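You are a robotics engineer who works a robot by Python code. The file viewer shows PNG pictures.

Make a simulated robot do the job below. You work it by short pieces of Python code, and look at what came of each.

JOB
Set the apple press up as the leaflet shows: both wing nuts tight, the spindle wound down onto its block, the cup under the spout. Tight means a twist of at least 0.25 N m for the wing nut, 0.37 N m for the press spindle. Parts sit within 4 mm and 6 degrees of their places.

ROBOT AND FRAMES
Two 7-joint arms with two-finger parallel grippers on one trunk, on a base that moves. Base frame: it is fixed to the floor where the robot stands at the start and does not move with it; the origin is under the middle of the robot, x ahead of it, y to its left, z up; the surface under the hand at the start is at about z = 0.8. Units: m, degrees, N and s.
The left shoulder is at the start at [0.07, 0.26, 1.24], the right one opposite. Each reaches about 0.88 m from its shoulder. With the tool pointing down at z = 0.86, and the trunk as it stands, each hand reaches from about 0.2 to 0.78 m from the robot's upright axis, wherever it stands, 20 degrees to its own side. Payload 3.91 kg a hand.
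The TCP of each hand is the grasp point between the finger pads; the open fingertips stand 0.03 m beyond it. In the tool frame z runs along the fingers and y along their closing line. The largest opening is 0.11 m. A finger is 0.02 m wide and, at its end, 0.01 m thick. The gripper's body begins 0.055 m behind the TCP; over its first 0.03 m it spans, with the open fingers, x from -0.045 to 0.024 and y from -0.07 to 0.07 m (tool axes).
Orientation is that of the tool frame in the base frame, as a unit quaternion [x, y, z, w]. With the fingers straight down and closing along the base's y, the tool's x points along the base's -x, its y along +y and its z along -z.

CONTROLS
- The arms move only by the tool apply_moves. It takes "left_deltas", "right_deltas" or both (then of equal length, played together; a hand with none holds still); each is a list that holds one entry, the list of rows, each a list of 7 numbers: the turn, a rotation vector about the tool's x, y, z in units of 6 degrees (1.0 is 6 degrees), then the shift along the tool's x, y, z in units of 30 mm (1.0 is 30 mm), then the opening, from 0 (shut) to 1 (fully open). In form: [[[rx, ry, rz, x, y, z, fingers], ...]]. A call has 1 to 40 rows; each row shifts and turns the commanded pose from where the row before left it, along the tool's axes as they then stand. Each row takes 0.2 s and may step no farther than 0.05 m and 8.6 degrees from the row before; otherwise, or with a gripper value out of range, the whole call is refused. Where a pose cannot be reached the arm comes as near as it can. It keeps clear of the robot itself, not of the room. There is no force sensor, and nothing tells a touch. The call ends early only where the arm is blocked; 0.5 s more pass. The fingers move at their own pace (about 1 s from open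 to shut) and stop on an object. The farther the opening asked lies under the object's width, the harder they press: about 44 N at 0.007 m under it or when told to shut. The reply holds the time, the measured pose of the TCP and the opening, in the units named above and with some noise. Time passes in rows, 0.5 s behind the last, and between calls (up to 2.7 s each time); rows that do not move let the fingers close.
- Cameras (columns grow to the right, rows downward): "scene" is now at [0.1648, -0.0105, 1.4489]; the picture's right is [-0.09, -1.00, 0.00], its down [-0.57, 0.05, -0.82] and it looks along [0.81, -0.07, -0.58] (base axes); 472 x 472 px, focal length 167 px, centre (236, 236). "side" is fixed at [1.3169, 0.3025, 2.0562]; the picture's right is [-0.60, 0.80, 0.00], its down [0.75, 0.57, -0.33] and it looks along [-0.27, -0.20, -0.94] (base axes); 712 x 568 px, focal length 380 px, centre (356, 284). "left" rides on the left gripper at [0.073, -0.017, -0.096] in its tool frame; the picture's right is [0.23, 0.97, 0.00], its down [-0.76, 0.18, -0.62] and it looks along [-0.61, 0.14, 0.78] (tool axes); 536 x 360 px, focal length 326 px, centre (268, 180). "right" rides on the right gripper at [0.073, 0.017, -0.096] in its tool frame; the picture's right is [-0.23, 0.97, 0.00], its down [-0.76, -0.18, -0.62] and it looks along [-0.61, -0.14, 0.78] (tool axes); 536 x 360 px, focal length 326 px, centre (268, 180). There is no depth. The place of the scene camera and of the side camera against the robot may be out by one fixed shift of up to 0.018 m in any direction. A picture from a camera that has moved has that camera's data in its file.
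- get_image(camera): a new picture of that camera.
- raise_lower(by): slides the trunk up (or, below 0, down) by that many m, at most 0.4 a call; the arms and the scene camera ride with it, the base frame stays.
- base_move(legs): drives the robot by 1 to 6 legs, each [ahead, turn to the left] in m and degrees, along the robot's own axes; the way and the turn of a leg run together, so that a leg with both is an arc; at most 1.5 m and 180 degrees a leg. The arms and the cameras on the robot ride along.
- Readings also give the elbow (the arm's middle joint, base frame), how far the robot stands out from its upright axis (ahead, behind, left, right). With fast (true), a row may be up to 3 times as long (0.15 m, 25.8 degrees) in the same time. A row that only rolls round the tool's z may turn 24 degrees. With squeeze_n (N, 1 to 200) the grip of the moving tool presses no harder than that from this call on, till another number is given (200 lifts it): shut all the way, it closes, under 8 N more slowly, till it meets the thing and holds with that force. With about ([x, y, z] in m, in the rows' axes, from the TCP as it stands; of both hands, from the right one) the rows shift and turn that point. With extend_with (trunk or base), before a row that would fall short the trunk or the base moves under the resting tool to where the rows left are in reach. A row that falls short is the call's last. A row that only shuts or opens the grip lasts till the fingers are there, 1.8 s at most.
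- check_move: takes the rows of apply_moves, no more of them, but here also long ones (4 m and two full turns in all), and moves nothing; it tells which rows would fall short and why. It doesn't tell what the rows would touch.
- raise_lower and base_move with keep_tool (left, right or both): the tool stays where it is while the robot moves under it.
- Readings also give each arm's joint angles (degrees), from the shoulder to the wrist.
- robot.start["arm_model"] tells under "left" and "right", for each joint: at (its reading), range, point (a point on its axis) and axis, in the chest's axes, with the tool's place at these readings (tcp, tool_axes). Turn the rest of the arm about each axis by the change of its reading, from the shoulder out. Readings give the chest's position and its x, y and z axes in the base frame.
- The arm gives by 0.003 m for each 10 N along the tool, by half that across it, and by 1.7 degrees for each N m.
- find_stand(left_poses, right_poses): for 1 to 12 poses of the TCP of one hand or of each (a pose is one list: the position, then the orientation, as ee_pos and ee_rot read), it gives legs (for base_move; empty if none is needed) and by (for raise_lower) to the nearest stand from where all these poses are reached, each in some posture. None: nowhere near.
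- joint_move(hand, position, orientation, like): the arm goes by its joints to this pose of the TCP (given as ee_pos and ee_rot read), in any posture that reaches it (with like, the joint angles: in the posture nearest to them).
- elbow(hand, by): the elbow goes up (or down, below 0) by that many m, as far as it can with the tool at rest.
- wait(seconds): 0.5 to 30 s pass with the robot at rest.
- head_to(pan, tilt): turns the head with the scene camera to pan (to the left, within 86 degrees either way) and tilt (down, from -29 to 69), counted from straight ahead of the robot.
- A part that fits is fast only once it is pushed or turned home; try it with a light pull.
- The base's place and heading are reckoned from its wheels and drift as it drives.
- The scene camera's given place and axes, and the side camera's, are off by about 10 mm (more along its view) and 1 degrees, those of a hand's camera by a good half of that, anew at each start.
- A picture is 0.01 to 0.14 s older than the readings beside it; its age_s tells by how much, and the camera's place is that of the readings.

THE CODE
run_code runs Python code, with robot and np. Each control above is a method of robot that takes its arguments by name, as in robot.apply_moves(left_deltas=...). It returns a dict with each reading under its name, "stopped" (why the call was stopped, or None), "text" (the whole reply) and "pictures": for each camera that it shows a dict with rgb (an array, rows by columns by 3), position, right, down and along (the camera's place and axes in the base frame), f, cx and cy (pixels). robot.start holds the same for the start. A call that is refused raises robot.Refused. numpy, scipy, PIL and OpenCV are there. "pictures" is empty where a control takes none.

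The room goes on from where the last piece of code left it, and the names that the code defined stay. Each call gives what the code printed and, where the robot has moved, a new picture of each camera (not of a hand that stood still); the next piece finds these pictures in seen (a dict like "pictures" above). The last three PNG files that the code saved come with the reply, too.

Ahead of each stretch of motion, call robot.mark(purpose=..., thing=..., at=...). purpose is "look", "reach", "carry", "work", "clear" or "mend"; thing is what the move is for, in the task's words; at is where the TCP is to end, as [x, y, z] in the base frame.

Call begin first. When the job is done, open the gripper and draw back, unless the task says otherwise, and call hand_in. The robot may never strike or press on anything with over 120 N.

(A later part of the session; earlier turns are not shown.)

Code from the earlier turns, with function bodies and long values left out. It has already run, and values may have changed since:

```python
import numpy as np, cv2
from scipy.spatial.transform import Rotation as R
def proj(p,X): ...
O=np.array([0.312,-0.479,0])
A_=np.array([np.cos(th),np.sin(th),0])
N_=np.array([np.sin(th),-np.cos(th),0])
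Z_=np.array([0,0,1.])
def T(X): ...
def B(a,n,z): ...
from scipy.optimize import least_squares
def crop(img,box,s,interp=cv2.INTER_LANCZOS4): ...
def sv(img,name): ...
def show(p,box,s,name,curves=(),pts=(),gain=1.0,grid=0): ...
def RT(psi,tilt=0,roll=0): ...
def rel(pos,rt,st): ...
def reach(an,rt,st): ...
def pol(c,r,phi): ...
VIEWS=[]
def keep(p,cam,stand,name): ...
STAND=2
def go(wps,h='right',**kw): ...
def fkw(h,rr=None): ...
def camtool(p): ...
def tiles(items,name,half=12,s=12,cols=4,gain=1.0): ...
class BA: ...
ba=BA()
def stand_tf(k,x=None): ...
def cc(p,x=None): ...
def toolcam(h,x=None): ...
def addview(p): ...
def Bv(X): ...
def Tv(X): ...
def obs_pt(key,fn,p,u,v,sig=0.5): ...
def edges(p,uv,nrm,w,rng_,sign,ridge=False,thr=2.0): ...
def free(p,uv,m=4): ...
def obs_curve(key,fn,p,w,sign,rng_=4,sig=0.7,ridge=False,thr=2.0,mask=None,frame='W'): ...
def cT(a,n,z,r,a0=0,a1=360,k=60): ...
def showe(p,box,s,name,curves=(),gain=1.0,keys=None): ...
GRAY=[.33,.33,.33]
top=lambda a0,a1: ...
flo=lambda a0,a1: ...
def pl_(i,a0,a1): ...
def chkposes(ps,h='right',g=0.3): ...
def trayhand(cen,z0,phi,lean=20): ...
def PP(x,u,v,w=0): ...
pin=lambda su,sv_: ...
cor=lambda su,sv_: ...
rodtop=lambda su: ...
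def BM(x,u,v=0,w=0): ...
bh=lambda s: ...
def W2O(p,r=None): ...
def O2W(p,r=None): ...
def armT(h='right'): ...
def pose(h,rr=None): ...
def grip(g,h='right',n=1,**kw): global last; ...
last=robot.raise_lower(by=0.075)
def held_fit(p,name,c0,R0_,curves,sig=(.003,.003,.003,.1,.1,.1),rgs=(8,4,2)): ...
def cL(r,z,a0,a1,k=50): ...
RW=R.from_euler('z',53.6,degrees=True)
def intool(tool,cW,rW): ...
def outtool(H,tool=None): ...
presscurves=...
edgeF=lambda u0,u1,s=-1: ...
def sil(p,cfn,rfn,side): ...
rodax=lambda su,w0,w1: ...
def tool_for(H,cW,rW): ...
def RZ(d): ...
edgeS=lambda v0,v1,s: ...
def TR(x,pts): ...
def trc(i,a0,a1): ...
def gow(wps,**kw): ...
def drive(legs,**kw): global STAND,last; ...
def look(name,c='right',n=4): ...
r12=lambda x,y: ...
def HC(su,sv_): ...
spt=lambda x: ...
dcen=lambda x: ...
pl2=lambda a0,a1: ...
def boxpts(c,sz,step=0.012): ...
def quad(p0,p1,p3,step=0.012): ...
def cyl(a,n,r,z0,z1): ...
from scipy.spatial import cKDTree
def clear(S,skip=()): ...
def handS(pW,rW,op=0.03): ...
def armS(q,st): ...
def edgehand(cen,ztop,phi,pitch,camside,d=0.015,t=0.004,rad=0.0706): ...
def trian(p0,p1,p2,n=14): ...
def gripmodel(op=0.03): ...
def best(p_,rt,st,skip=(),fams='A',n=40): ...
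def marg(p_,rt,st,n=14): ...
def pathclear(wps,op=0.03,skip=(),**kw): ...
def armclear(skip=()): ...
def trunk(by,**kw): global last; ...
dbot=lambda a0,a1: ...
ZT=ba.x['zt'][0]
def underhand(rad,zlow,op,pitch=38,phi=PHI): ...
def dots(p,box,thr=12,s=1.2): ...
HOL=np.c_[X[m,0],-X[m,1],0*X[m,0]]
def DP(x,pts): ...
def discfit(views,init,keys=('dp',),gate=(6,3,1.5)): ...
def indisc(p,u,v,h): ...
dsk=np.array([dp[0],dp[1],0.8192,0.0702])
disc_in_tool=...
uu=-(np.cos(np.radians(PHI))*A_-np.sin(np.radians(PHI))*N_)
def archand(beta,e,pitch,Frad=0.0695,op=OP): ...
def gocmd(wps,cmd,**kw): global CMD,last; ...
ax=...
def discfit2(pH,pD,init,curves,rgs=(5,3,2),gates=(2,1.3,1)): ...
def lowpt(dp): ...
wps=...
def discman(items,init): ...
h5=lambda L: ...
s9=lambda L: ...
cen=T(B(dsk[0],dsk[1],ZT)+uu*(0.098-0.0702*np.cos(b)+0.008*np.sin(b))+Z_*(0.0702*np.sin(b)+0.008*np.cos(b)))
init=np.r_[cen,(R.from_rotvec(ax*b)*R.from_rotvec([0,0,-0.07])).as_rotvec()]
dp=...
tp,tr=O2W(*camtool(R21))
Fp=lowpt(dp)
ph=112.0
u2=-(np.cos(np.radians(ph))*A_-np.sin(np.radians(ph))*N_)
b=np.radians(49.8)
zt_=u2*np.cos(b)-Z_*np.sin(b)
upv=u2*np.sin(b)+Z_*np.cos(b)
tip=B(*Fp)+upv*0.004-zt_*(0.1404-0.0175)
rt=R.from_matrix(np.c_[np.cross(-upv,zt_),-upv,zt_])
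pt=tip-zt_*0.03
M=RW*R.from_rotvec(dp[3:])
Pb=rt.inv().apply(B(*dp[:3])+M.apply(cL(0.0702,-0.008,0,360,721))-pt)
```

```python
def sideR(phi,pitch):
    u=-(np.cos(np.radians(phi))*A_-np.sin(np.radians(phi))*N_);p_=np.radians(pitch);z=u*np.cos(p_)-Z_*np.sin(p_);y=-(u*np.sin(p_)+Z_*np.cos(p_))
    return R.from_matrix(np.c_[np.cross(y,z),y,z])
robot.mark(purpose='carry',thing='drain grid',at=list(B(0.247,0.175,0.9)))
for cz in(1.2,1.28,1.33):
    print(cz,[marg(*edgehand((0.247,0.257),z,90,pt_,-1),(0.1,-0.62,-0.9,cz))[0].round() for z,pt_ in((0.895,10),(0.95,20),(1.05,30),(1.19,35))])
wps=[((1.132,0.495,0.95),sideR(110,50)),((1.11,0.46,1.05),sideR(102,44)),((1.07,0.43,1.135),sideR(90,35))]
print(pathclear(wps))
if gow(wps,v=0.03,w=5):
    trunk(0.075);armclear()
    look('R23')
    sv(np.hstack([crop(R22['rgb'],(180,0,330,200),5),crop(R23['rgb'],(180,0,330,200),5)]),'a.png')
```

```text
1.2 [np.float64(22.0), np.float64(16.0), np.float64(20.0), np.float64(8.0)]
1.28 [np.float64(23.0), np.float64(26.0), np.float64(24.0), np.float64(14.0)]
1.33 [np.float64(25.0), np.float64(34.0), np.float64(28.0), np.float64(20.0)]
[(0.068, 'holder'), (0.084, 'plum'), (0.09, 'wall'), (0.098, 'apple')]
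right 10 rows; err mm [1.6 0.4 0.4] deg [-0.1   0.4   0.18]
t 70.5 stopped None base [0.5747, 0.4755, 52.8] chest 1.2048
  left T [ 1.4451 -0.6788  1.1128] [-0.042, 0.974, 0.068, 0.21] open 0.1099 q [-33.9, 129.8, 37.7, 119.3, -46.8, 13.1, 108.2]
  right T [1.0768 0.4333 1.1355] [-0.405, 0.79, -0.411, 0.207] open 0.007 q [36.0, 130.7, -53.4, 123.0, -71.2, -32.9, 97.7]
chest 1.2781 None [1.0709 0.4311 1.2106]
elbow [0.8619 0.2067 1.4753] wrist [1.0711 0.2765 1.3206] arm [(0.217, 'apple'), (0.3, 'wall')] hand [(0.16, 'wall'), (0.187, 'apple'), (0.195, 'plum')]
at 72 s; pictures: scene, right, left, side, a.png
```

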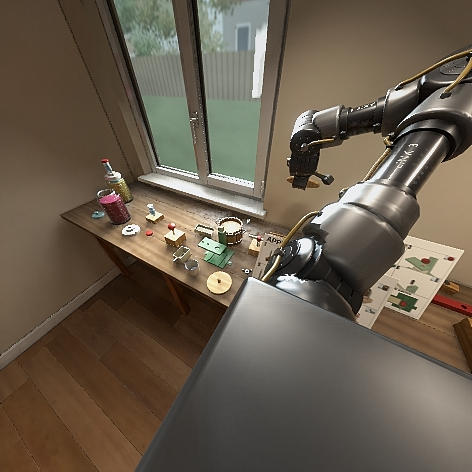

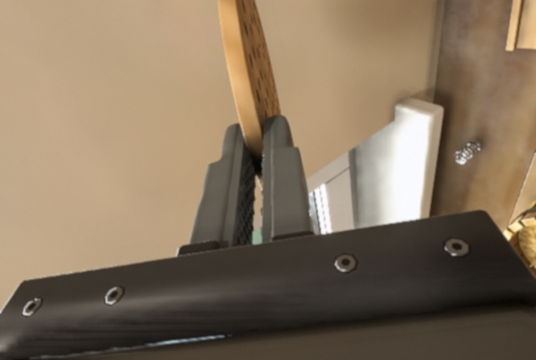

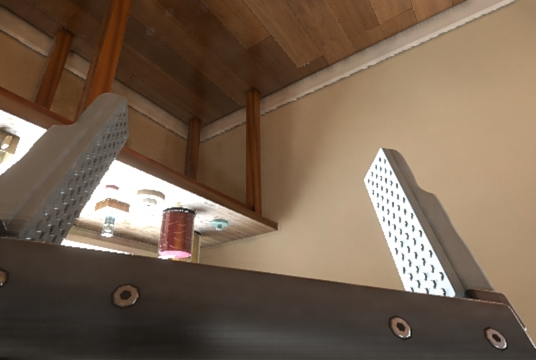

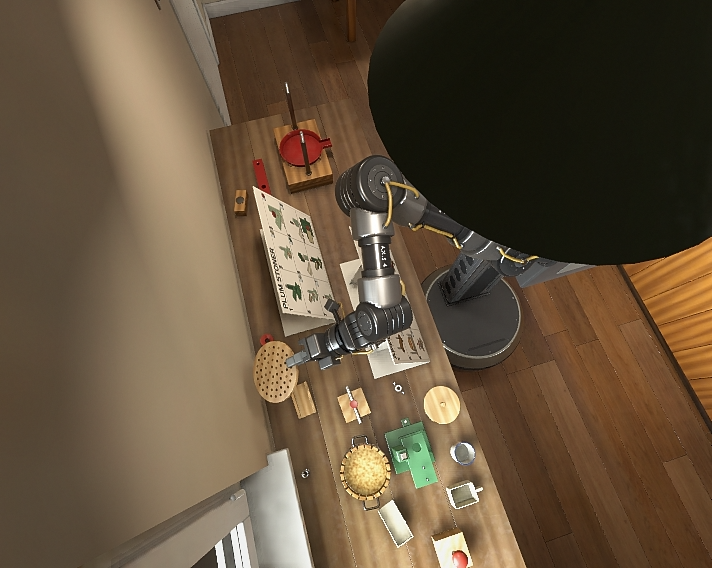

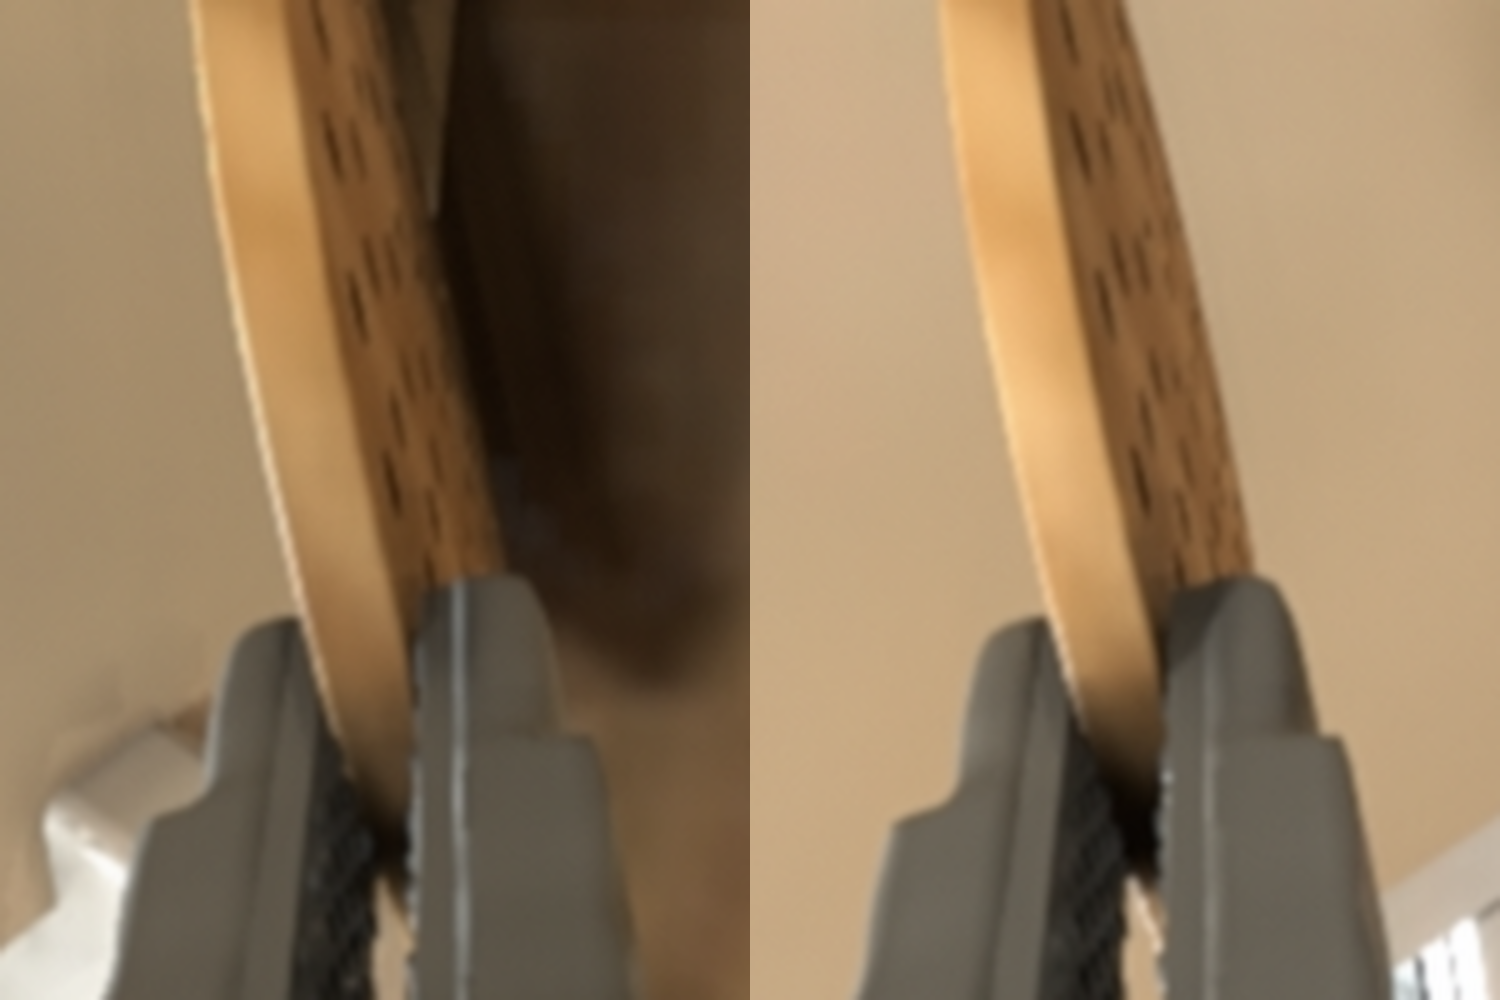

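```python
def scurve(a1,n1,hd1=-0.9):
    """two arcs from the present stand to (a1,n1) with heading hd1 against the table frame"""
    x,y,h=last['robot x, y, heading'];s0=T(O2W([x,y,0]));h0=h-53.6+np.degrees(ba.x.get(f'st{STAND}',[0,0,0])[2])
    def end(v):
        L,t1=v;a,l,hh=s0[0],-s0[1],np.radians(h0)
        for tt in(np.radians(t1),np.radians(hd1-h0-t1)):
            ch=L*np.sinc(tt/2/np.pi);a+=ch*np.cos(hh+tt/2);l+=ch*np.sin(hh+tt/2);hh+=tt
        return [a-a1,-l-n1]
    L,t1=least_squares(end,[(a1-s0[0])/2,0]).x
    return [[round(float(L),4),round(float(t1),2)],[round(float(L),4),round(float(hd1-h0-t1),2)]]
legs=scurve(0.10,-0.62);print(legs)
drive(legs);armclear()
look('R24');look('D24','side');look('S24','scene')
showe(R24,(0,0,536,360),3,'a.png',presscurves(ba.x));
```

```text
[[-0.4374, -33.36], [-0.4374, 33.52]]
stand 4 at [ 0.0935 -0.6211] heading -0.9 stopped None t 77.3
elbow [ 0.0362 -0.0604  1.4758] wrist [0.2453 0.0078 1.3206] arm [(0.308, 'rods'), (0.437, 'board')] hand [(0.159, 'rods'), (0.317, 'board'), (0.38, 'plum')]
at 77 s; pictures: scene, right, left, side, a.png
```

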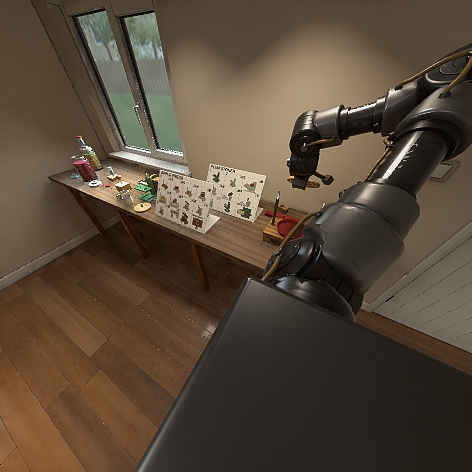

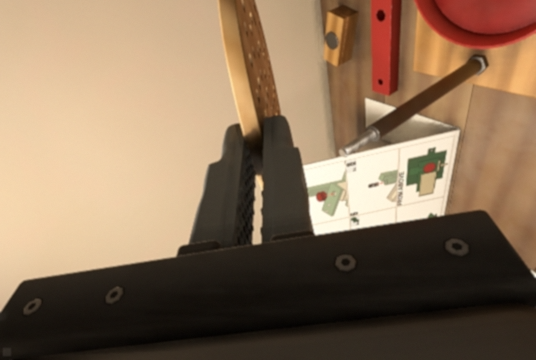

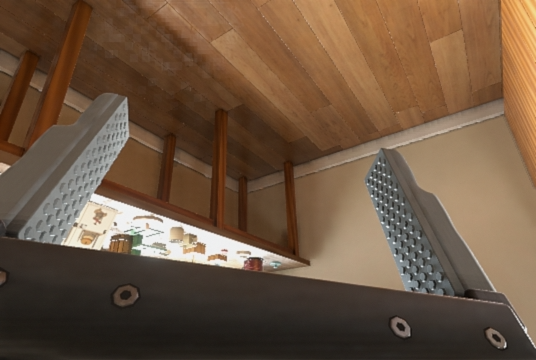

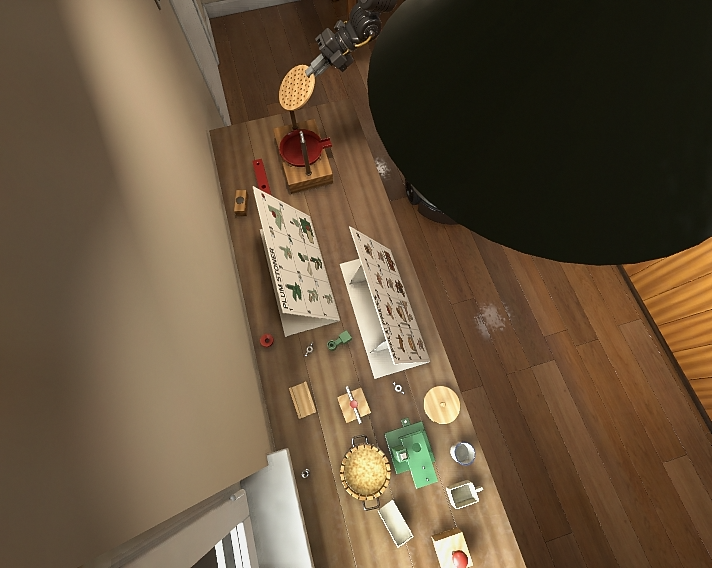

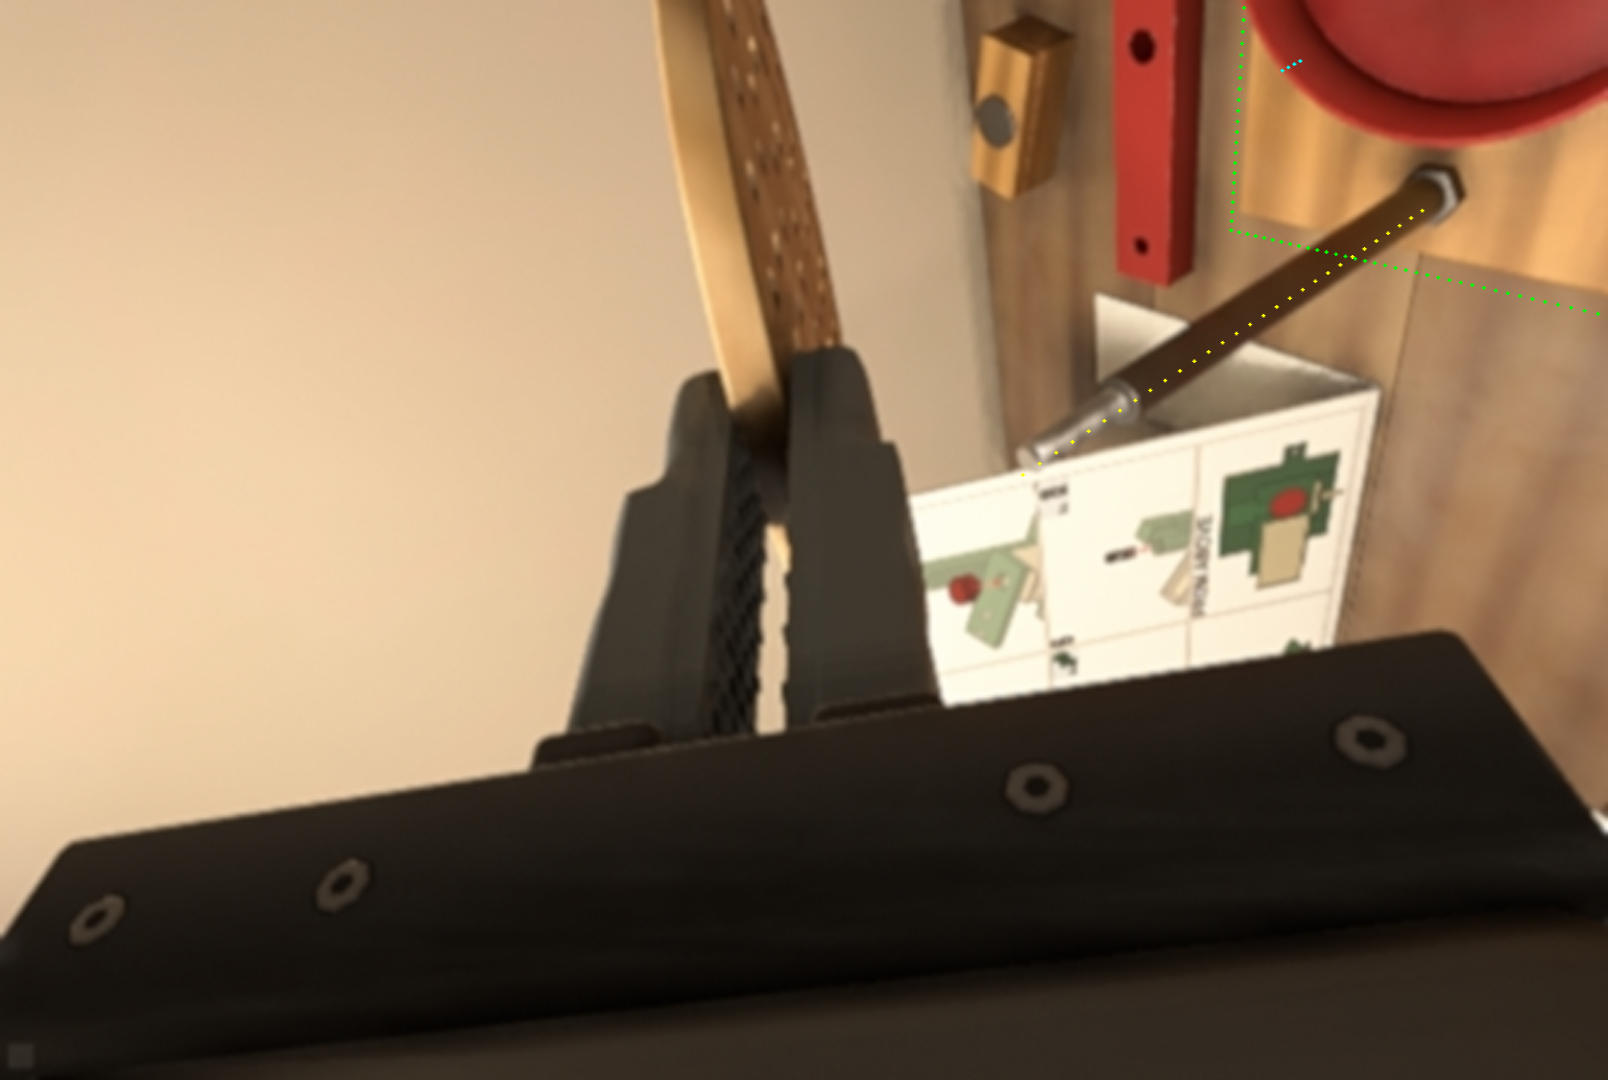

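```python
r3=lambda x,y:(x/3,y/3)
obs_pt('bh0',bh(0),R24,*r3(1142,46));obs_pt('bh+',bh(1),R24,*r3(1141,245));obs_pt('c++',cor(1,1),R24,*r3(1238,212),0.8);obs_pt('rt+',rodtop(1),R24,*r3(1028,459),1);obs_pt('lfc','lfc',R24,*r3(1381,388),1)
def reg(p,fns,rgs=(4,2)):
    keys=[f'st{p["stand"]}','v'+p['name']]
    mine=lambda:[k for k in ba.obs if '@' in k and k.split('@')[1] in [v['name'] for v in VIEWS if v['stand']==p['stand']]]
    if mine(): ba.solve(keys,mine(),verbose=False)
    for rg in rgs:
        for f in fns: f(rg)
        ba.solve(keys,mine(),verbose=False)
    print({k:round(float(np.sqrt(np.mean(np.square(ba.obs[k](ba.x))))),1) for k in mine() if k.endswith('@'+p['name'])});ba.p(*keys)
def f_rod(p,su,w0=0.02,w1=0.16): return lambda rg:[obs_curve(f'rod{su}{sd_}',sil(p,rodax(su,w0,w1),lambda x:x['rr'][0],sd_),p,GRAY,0,rg) for sd_ in(-1,1)]
def f_tray(p,a0,a1,k='t2a'): return lambda rg:obs_curve(k,trc(2,a0,a1),p,[1,-2,0],0,rg)
reg(R24,[f_rod(R24,1),f_tray(R24,-25,60)])
# the disc in the hand
def held_disc(p):
    ba.add('hd',[-0.0005,0.083,0,0],[.003,.003,.03,.03])
    def rim(y,a0,a1):
        def f(x):
            t=np.radians(np.linspace(a0,a1,40));h=x['hd'];X=h[0]+0.0702*np.sin(t);Zz=h[1]-0.0702*np.cos(t)
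            return np.stack([X,y+h[2]*(Zz-0.022)+h[3]*X,Zz],1)
        return f
    for rg in(4,2):
        obs_curve('hd0',rim(-0.004,12,75),p,[1,0,-1],0,rg,frame='tool');obs_curve('hd1',rim(0.004,15,75),p,GRAY,0,rg,frame='tool');obs_curve('hd2',rim(0.004,170,235),p,[0,.3,.7],0,rg,frame='tool')
        ks=[k for k in ba.obs if k[:3] in('hd0','hd1','hd2')];ba.solve(['hd'],ks,verbose=rg==2)
    im=show(dict(toolcam('right'),rgb=p['rgb']),(180,0,330,200),5,None,[rim(-0.004,0,360)(ba.x),rim(0.004,0,360)(ba.x)])
    for k in ks: ba.obs.pop(k)
    ba.p('hd');return ba.x.pop('hd'),im
hd,im=held_disc(R23);hd2,im2=held_disc(R24);sv(np.hstack([im,im2]),'a.png')
```

```text
{'bh0@R24': 0.7, 'bh+@R24': 1.2, 'c++@R24': 0.2, 'rt+@R24': 0.4, 'lfc@R24': 1.3, 'rod1-1@R24': 0.2, 'rod11@R24': 0.2, 't2a@R24': 0.2}
st4 [-0.0051  0.0003  0.0083] +- [0.0027 0.0009 0.003 ]
vR24 [-0.0001  0.     -0.     -0.0005 -0.0006  0.0003] +- [0.0004 0.0004 0.0004 0.001  0.0009 0.0009]
rms {'hd0@R23': 0.5, 'hd1@R23': 0.6, 'hd2@R23': 0.3}
hd [-0.0047  0.0845 -0.0029 -0.0125] +- [0.0016 0.001  0.0016 0.0051]
rms {'hd0@R24': 0.8, 'hd1@R24': 1.0, 'hd2@R24': 0.6}
hd [-0.0055  0.0856 -0.0054 -0.0243] +- [0.0016 0.001  0.0016 0.0053]
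at 77 s; pictures: a.png
```

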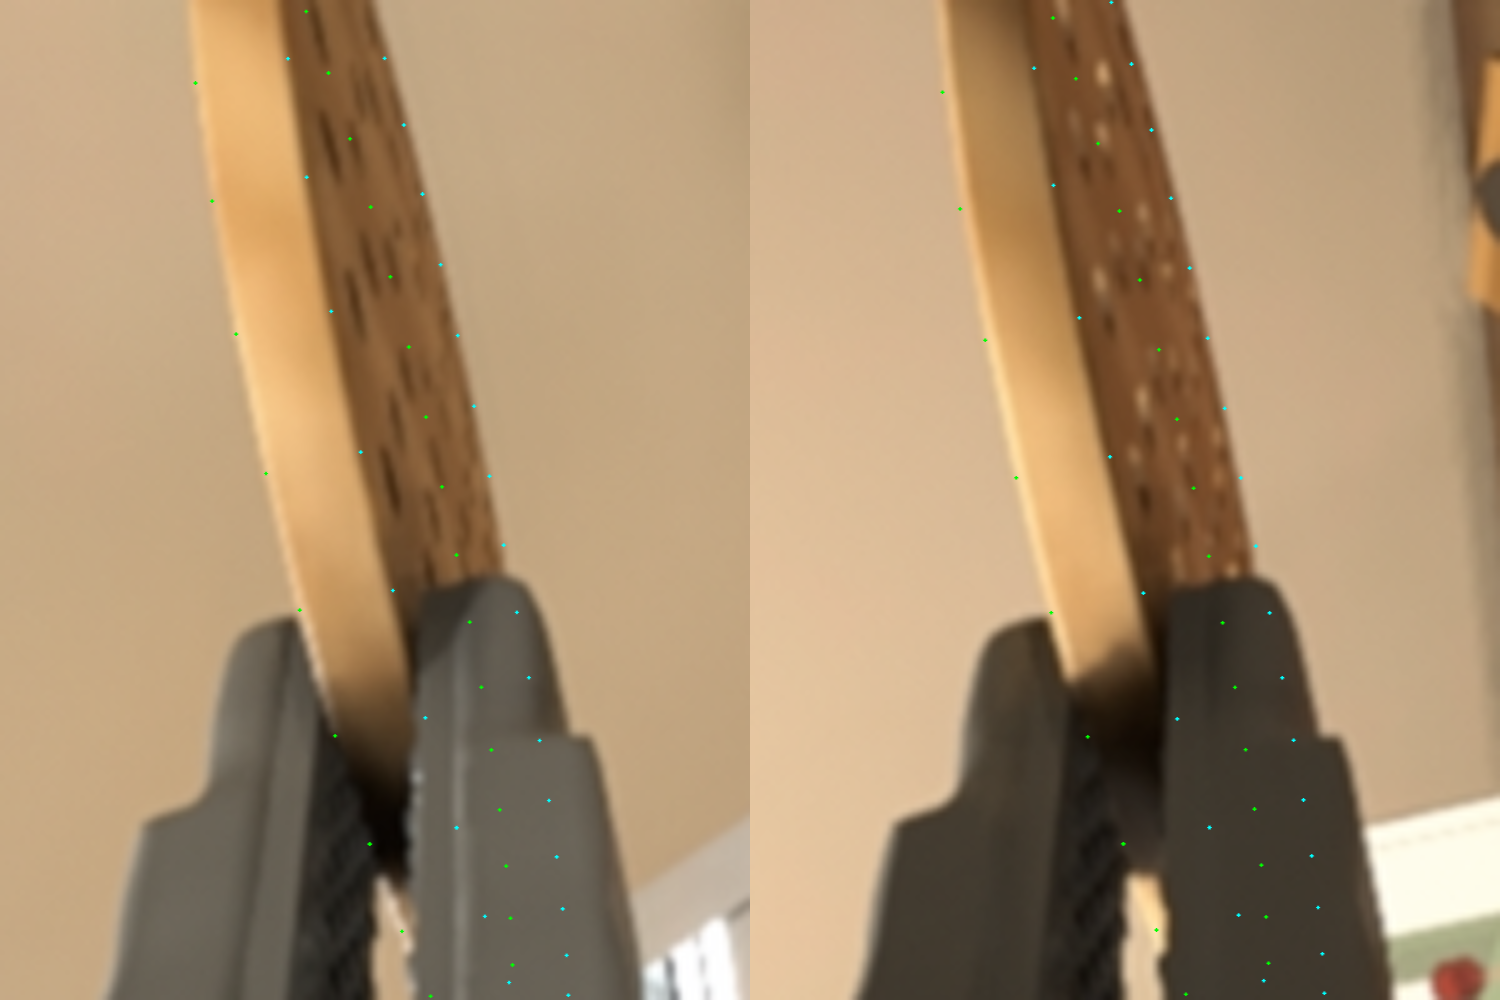

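```python
pc=ba.x['press'].copy();PH=90-np.degrees(pc[2]);ZF=pc[3]+0.0037
uf=-(np.cos(np.radians(PH))*A_-np.sin(np.radians(PH))*N_);lat=np.cross(Z_,uf)
def layhand(rad,h,pitch,op,side=0.0):
    """lower fingertip's inner edge at rad in front of the tray's centre and h above its floor"""
    rt=sideR(PH,pitch);tip=B(pc[0],pc[1],ZF+h)-uf*rad+lat*side-rt.apply([0,op/2+0.0005,0])
    return T(tip-rt.apply([0,0,0.03])),rt
def lay(theta,e,pitch,op,dh=0,dr=0,side=0.0):
    t,p_=np.radians([theta,pitch]);return layhand(-0.0700+0.1404*np.cos(t)-e*np.cos(p_)+dr,0.1404*np.sin(t)-e*np.sin(p_)+dh,pitch,op,side)
print('tool x',T(O+sideR(PH,25).apply([1,0,0])),'lat',T(O+lat))
wps=[lay(30,0.0165,30,0.007,0.13,0.012,-0.002),lay(25,0.0165,25,0.007,0.022,0.004,-0.002)]
print(pathclear(wps))
if gow(wps,v=0.035,w=5):
    armclear();look('R25');look('D25','side',6)
    showe(R25,(0,0,536,360),3,'a.png',presscurves(ba.x)+[trc(2,0,360)(ba.x)]);
    def disc_world(hx=-0.002,hz=0.0835):
        tp,tr=O2W(*pose('right'));return [Tv(tp+tr.apply(np.c_[hx+c_[:,0],c_[:,2],hz+c_[:,1]])) for c_ in(cL(0.0702,-0.004,0,360,50),)]
    showe(D25,(265,105,345,180),14,'b.png',disc_world()+[trc(2,0,360)(ba.x)]);
```

```text
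tool x [-0.9999 -0.0161  0.    ] lat [0.9999 0.0161 0.    ]
[(0.074, 'board'), (0.103, 'rods'), (0.136, 'table'), (0.283, 'plum')]
right 9 rows; err mm [-1.   0.7 -0.9] deg [ 0.16 -0.1  -0.03]
t 79.6 stopped None base [-0.1263, -0.038, 53.0] chest 1.2786
  left T [ 0.6153 -0.9433  1.1873] [-0.044, 0.974, 0.068, 0.21] open 0.1099 q [-33.6, 129.7, 37.9, 119.1, -47.1, 13.5, 108.1]
  right T [0.2449 0.1847 0.9594] [-0.37, 0.758, -0.482, 0.237] open 0.007 q [27.1, 100.0, -84.1, 108.8, -50.7, -70.9, 109.5]
elbow [0.1455 0.023  1.3114] wrist [0.2485 0.012  1.0415] arm [(0.192, 'board'), (0.198, 'table')] hand [(0.07, 'board'), (0.103, 'rods'), (0.136, 'table')]
at 80 s; pictures: scene, right, side, a.png, b.png
```

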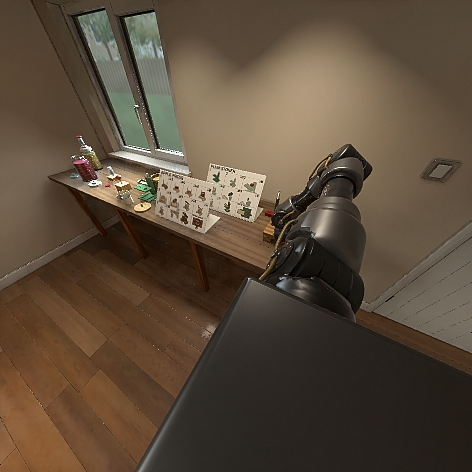

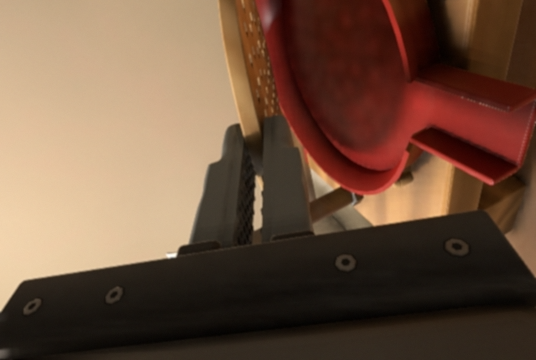

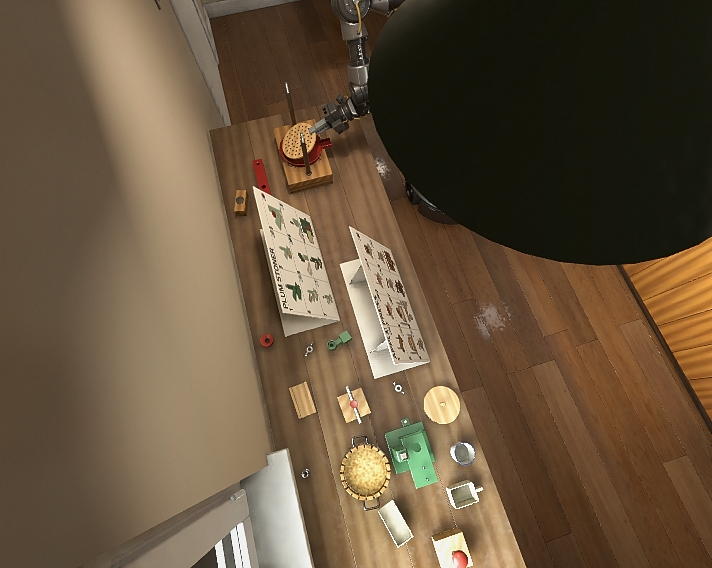

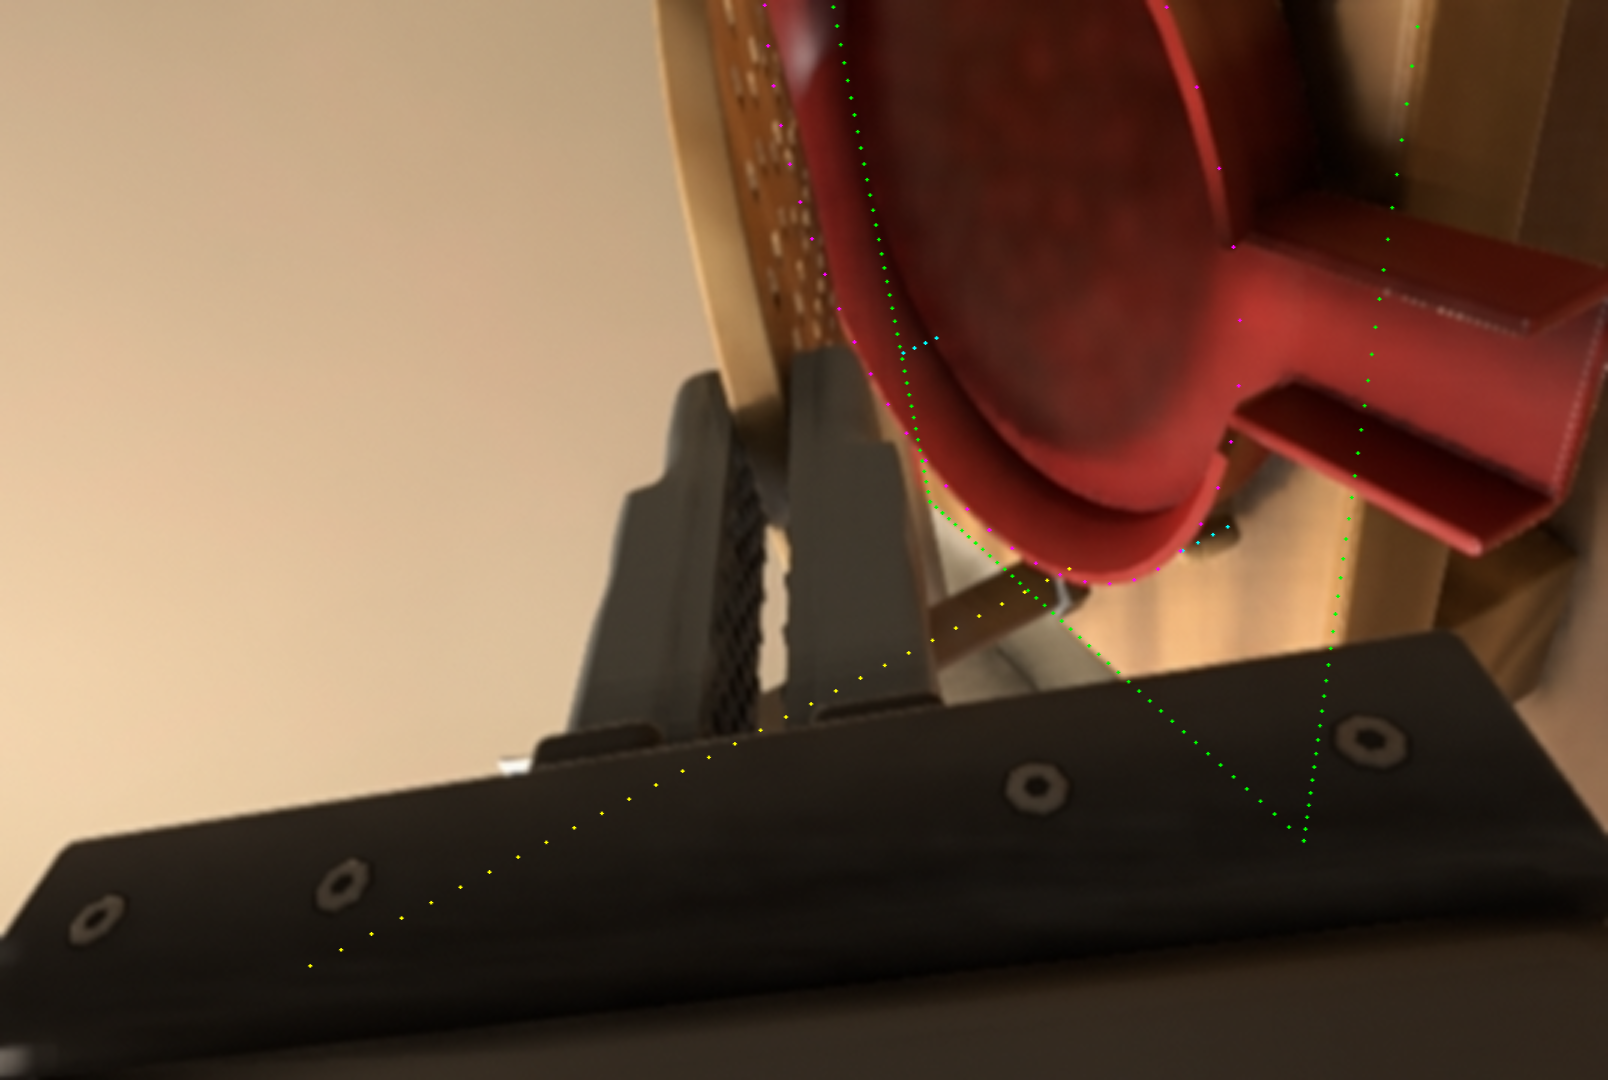

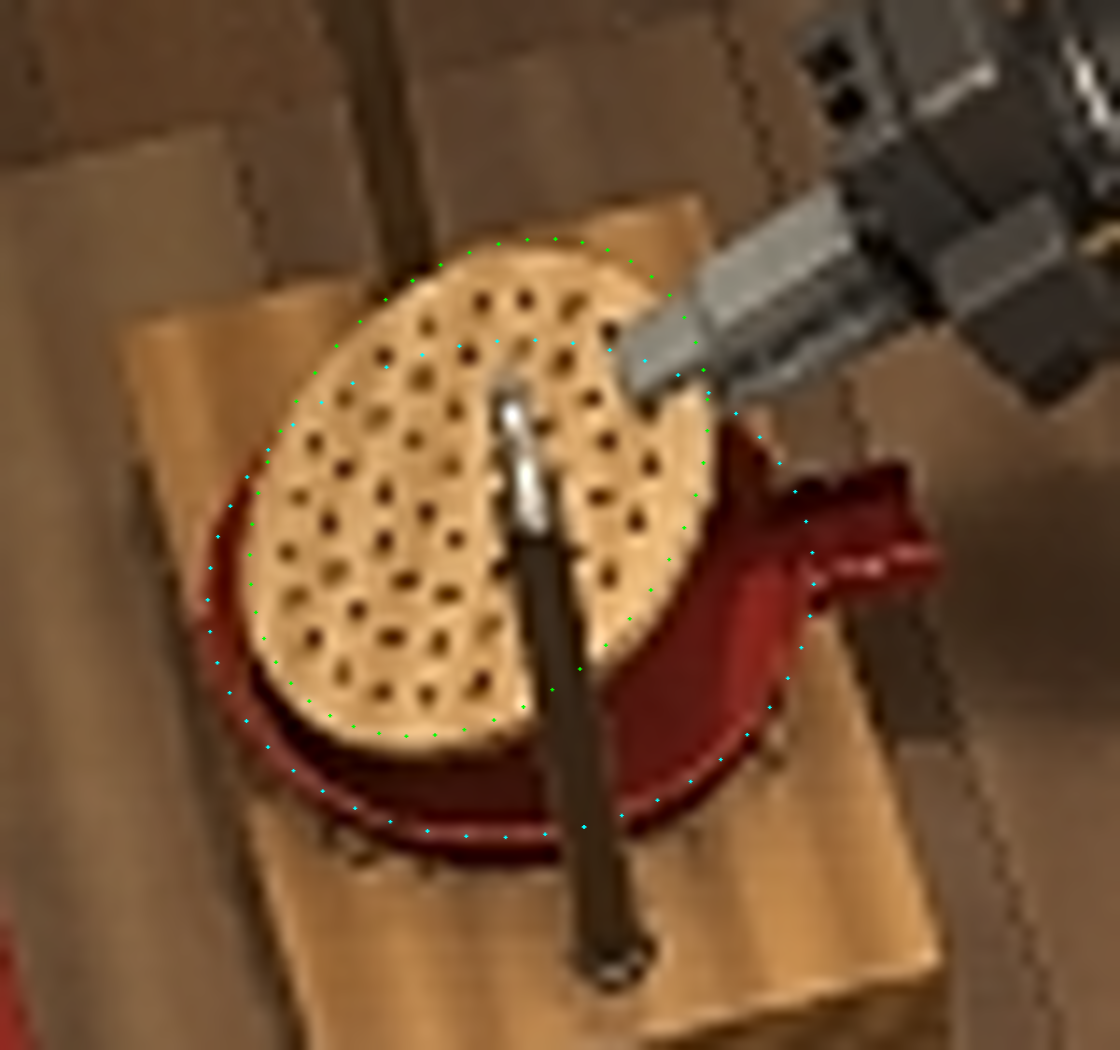

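```python
reg(R25,[f_tray(R25,-70,80),f_tray(R25,-135,-105,'t2b')],rgs=(3,2))
OPN=0.035
if gow([lay(25,0.0165,25,0.007,0.001,0.0005,-0.002)],v=0.007):
    grip(OPN/0.11)
    wps=[lay(15,0.0155,40,OPN,side=-0.0015),lay(11,0.013,54,OPN,side=-0.001),lay(8.5,0.010,55,OPN,side=-0.0005)]
    if gow(wps,v=0.008,w=5,rnd=0.002):
        look('R26');look('D26','side',6)
        def disc_at(theta):
            t=np.radians(theta);c_=cL(0.0702,0,0,360,60);zz=uf*np.cos(t)-Z_*np.sin(t);up_=uf*np.sin(t)+Z_*np.cos(t)
            return Tv(B(pc[0],pc[1],ZF)+uf*0.070+up_*0.008+np.outer(c_[:,0]-0.0702,zz)+np.outer(c_[:,1],lat))
        showe(R26,(0,0,536,360),3,'a.png',[disc_at(8.5),trc(2,0,360)(ba.x)],gain=1.3);showe(D26,(265,105,345,180),12,'b.png',[disc_at(8.5),trc(2,0,360)(ba.x)])
```

```text
{'t2a@R25': 0.7, 't2b@R25': 0.8}
st4 [-0.0063  0.0007  0.0097] +- [0.0023 0.0006 0.0026]
vR25 [-0.0003 -0.0001  0.0001  0.0002 -0.0003 -0.0001] +- [0.0003 0.0003 0.0003 0.0009 0.0009 0.001 ]
right 5 rows; err mm [0.5 0.1 1.8] deg [-0.2  -0.26  0.08]
t 81.0 stopped None base [-0.1263, -0.038, 53.0] chest 1.2777
  left T [ 0.6164 -0.9433  1.1874] [-0.045, 0.974, 0.069, 0.21] open 0.1099 q [-33.6, 129.7, 37.9, 119.1, -47.1, 13.5, 108.1]
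  right T [0.2446 0.1894 0.9426] [-0.371, 0.756, -0.484, 0.237] open 0.007 q [25.2, 97.7, -84.8, 105.7, -45.8, -71.2, 106.7]
opening 0.0349 stopped None T [0.2462 0.1905 0.9412]
right 8 rows; err mm [ 1.2 -0.6  2.2] deg [ 0.15 -0.29 -0.34]
t 83.7 stopped None base [-0.1263, -0.038, 53.0] chest 1.2777
  left T [ 0.6169 -0.9437  1.1881] [-0.044, 0.975, 0.069, 0.209] open 0.1099 q [-33.6, 129.7, 37.9, 119.1, -47.1, 13.5, 108.1]
  right T [0.2466 0.1928 0.9207] [-0.416, 0.858, -0.27, 0.134] open 0.0346 q [24.3, 105.9, -83.2, 99.5, -30.4, -28.8, 89.4]
at 84 s; pictures: scene, right, side, a.png, b.png
```

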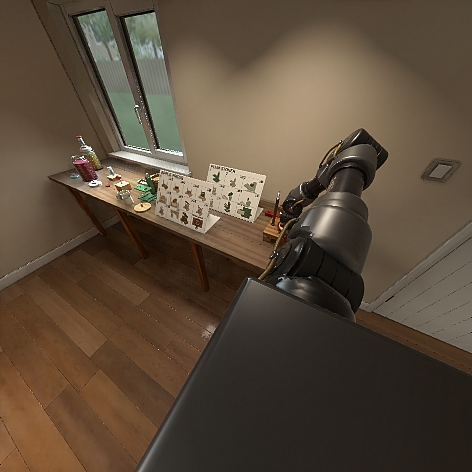

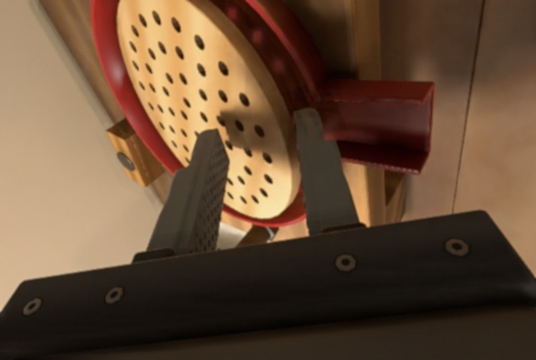

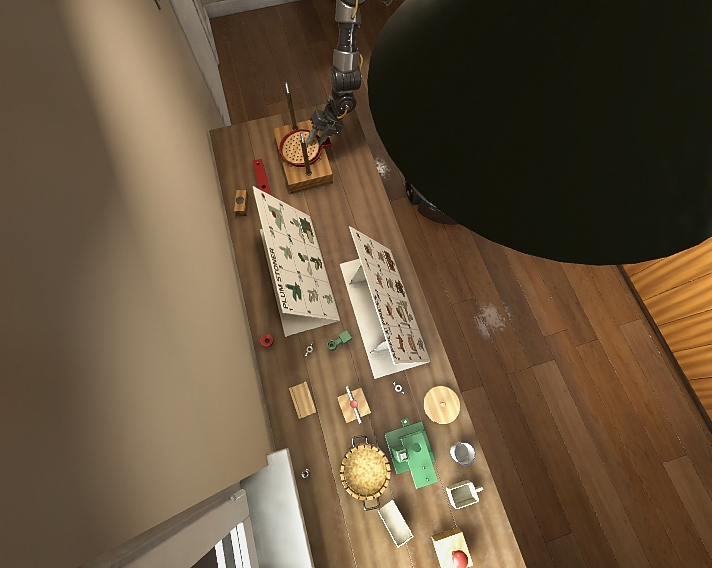

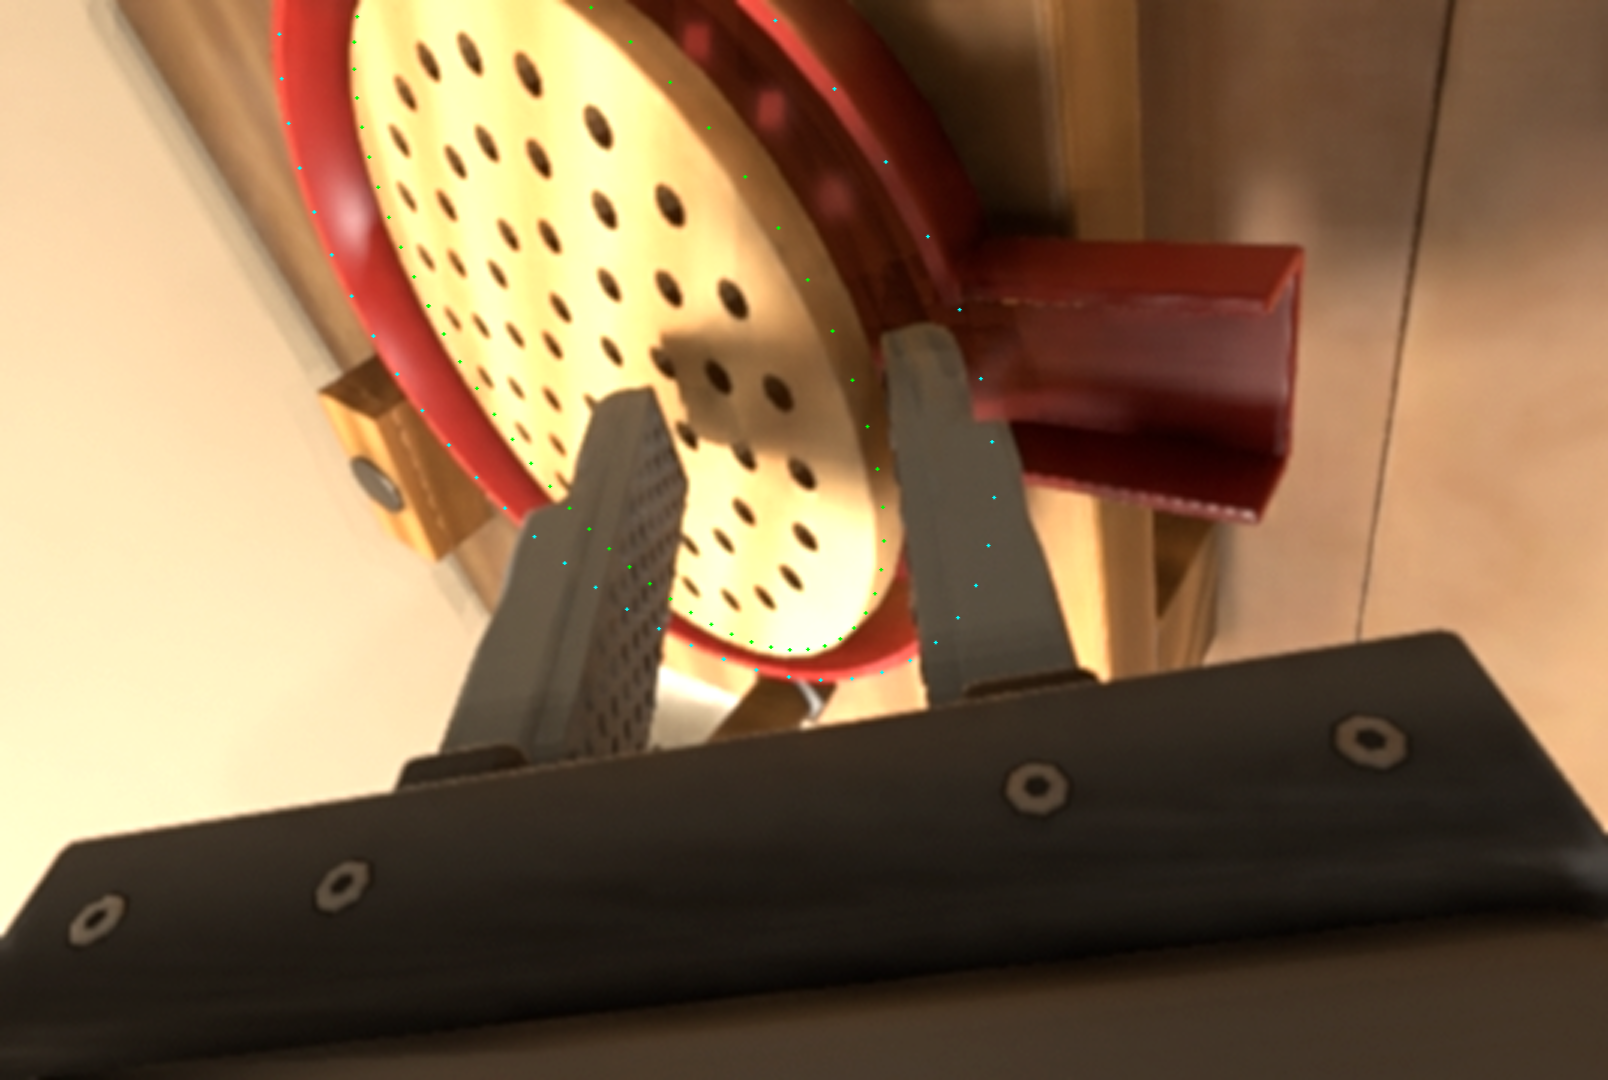

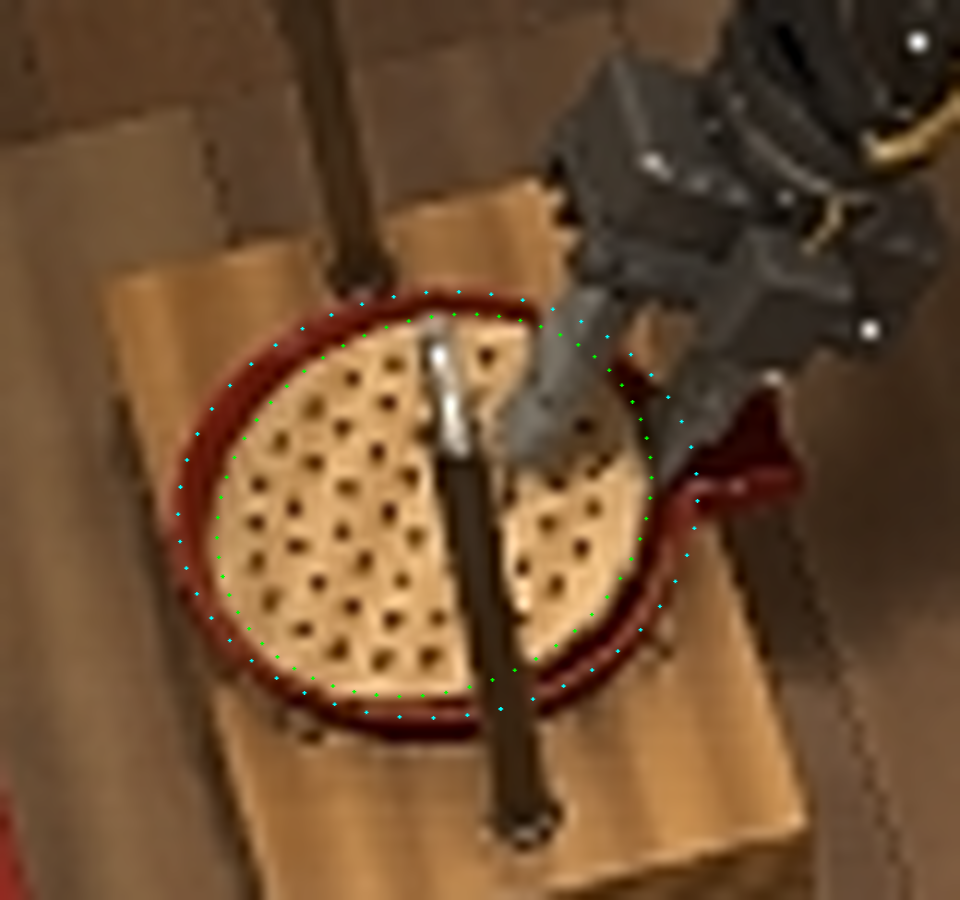

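```python
robot.mark(purpose='clear',thing='drain grid',at=list(W2O(B(0.25,0.16,1.05))))
wps=[(*layhand(0.070,0.0135,55,OPN),None,0.004),(*layhand(0.079,0.015,55,OPN),None,0.006),(*layhand(0.095,0.05,57,OPN),None,0.02),((0.25,0.185,1.03),sideR(PH,75),0.5)]
print(pathclear(wps))
if gow(wps,v=0.03,w=6,rnd=0.003):
    look('R27');look('D27','side',6)
    gridc=lambda x:PP(x,*cL(0.0702,0.0117,0,360,60).T)
    showe(R27,(0,0,536,360),3,'a.png',[gridc(ba.x),trc(2,0,360)(ba.x)],gain=1.1)
```

```text
[(0.016, 'board'), (0.066, 'rods'), (0.084, 'table'), (0.266, 'plum')]
right 10 rows; err mm [-1.4  2.8 -2.4] deg [0.04 0.11 0.17]
t 86.3 stopped None base [-0.1263, -0.038, 53.0] chest 1.2774
  left T [ 0.617  -0.9434  1.1882] [-0.044, 0.975, 0.069, 0.209] open 0.1099 q [-33.6, 129.7, 37.9, 119.1, -47.1, 13.5, 108.1]
  right T [0.25   0.1844 1.0277] [-0.437, 0.89, -0.116, 0.057] open 0.055 q [27.2, 118.1, -70.8, 95.3, -45.5, 6.5, 81.7]
at 86 s; pictures: scene, right, side, a.png
```

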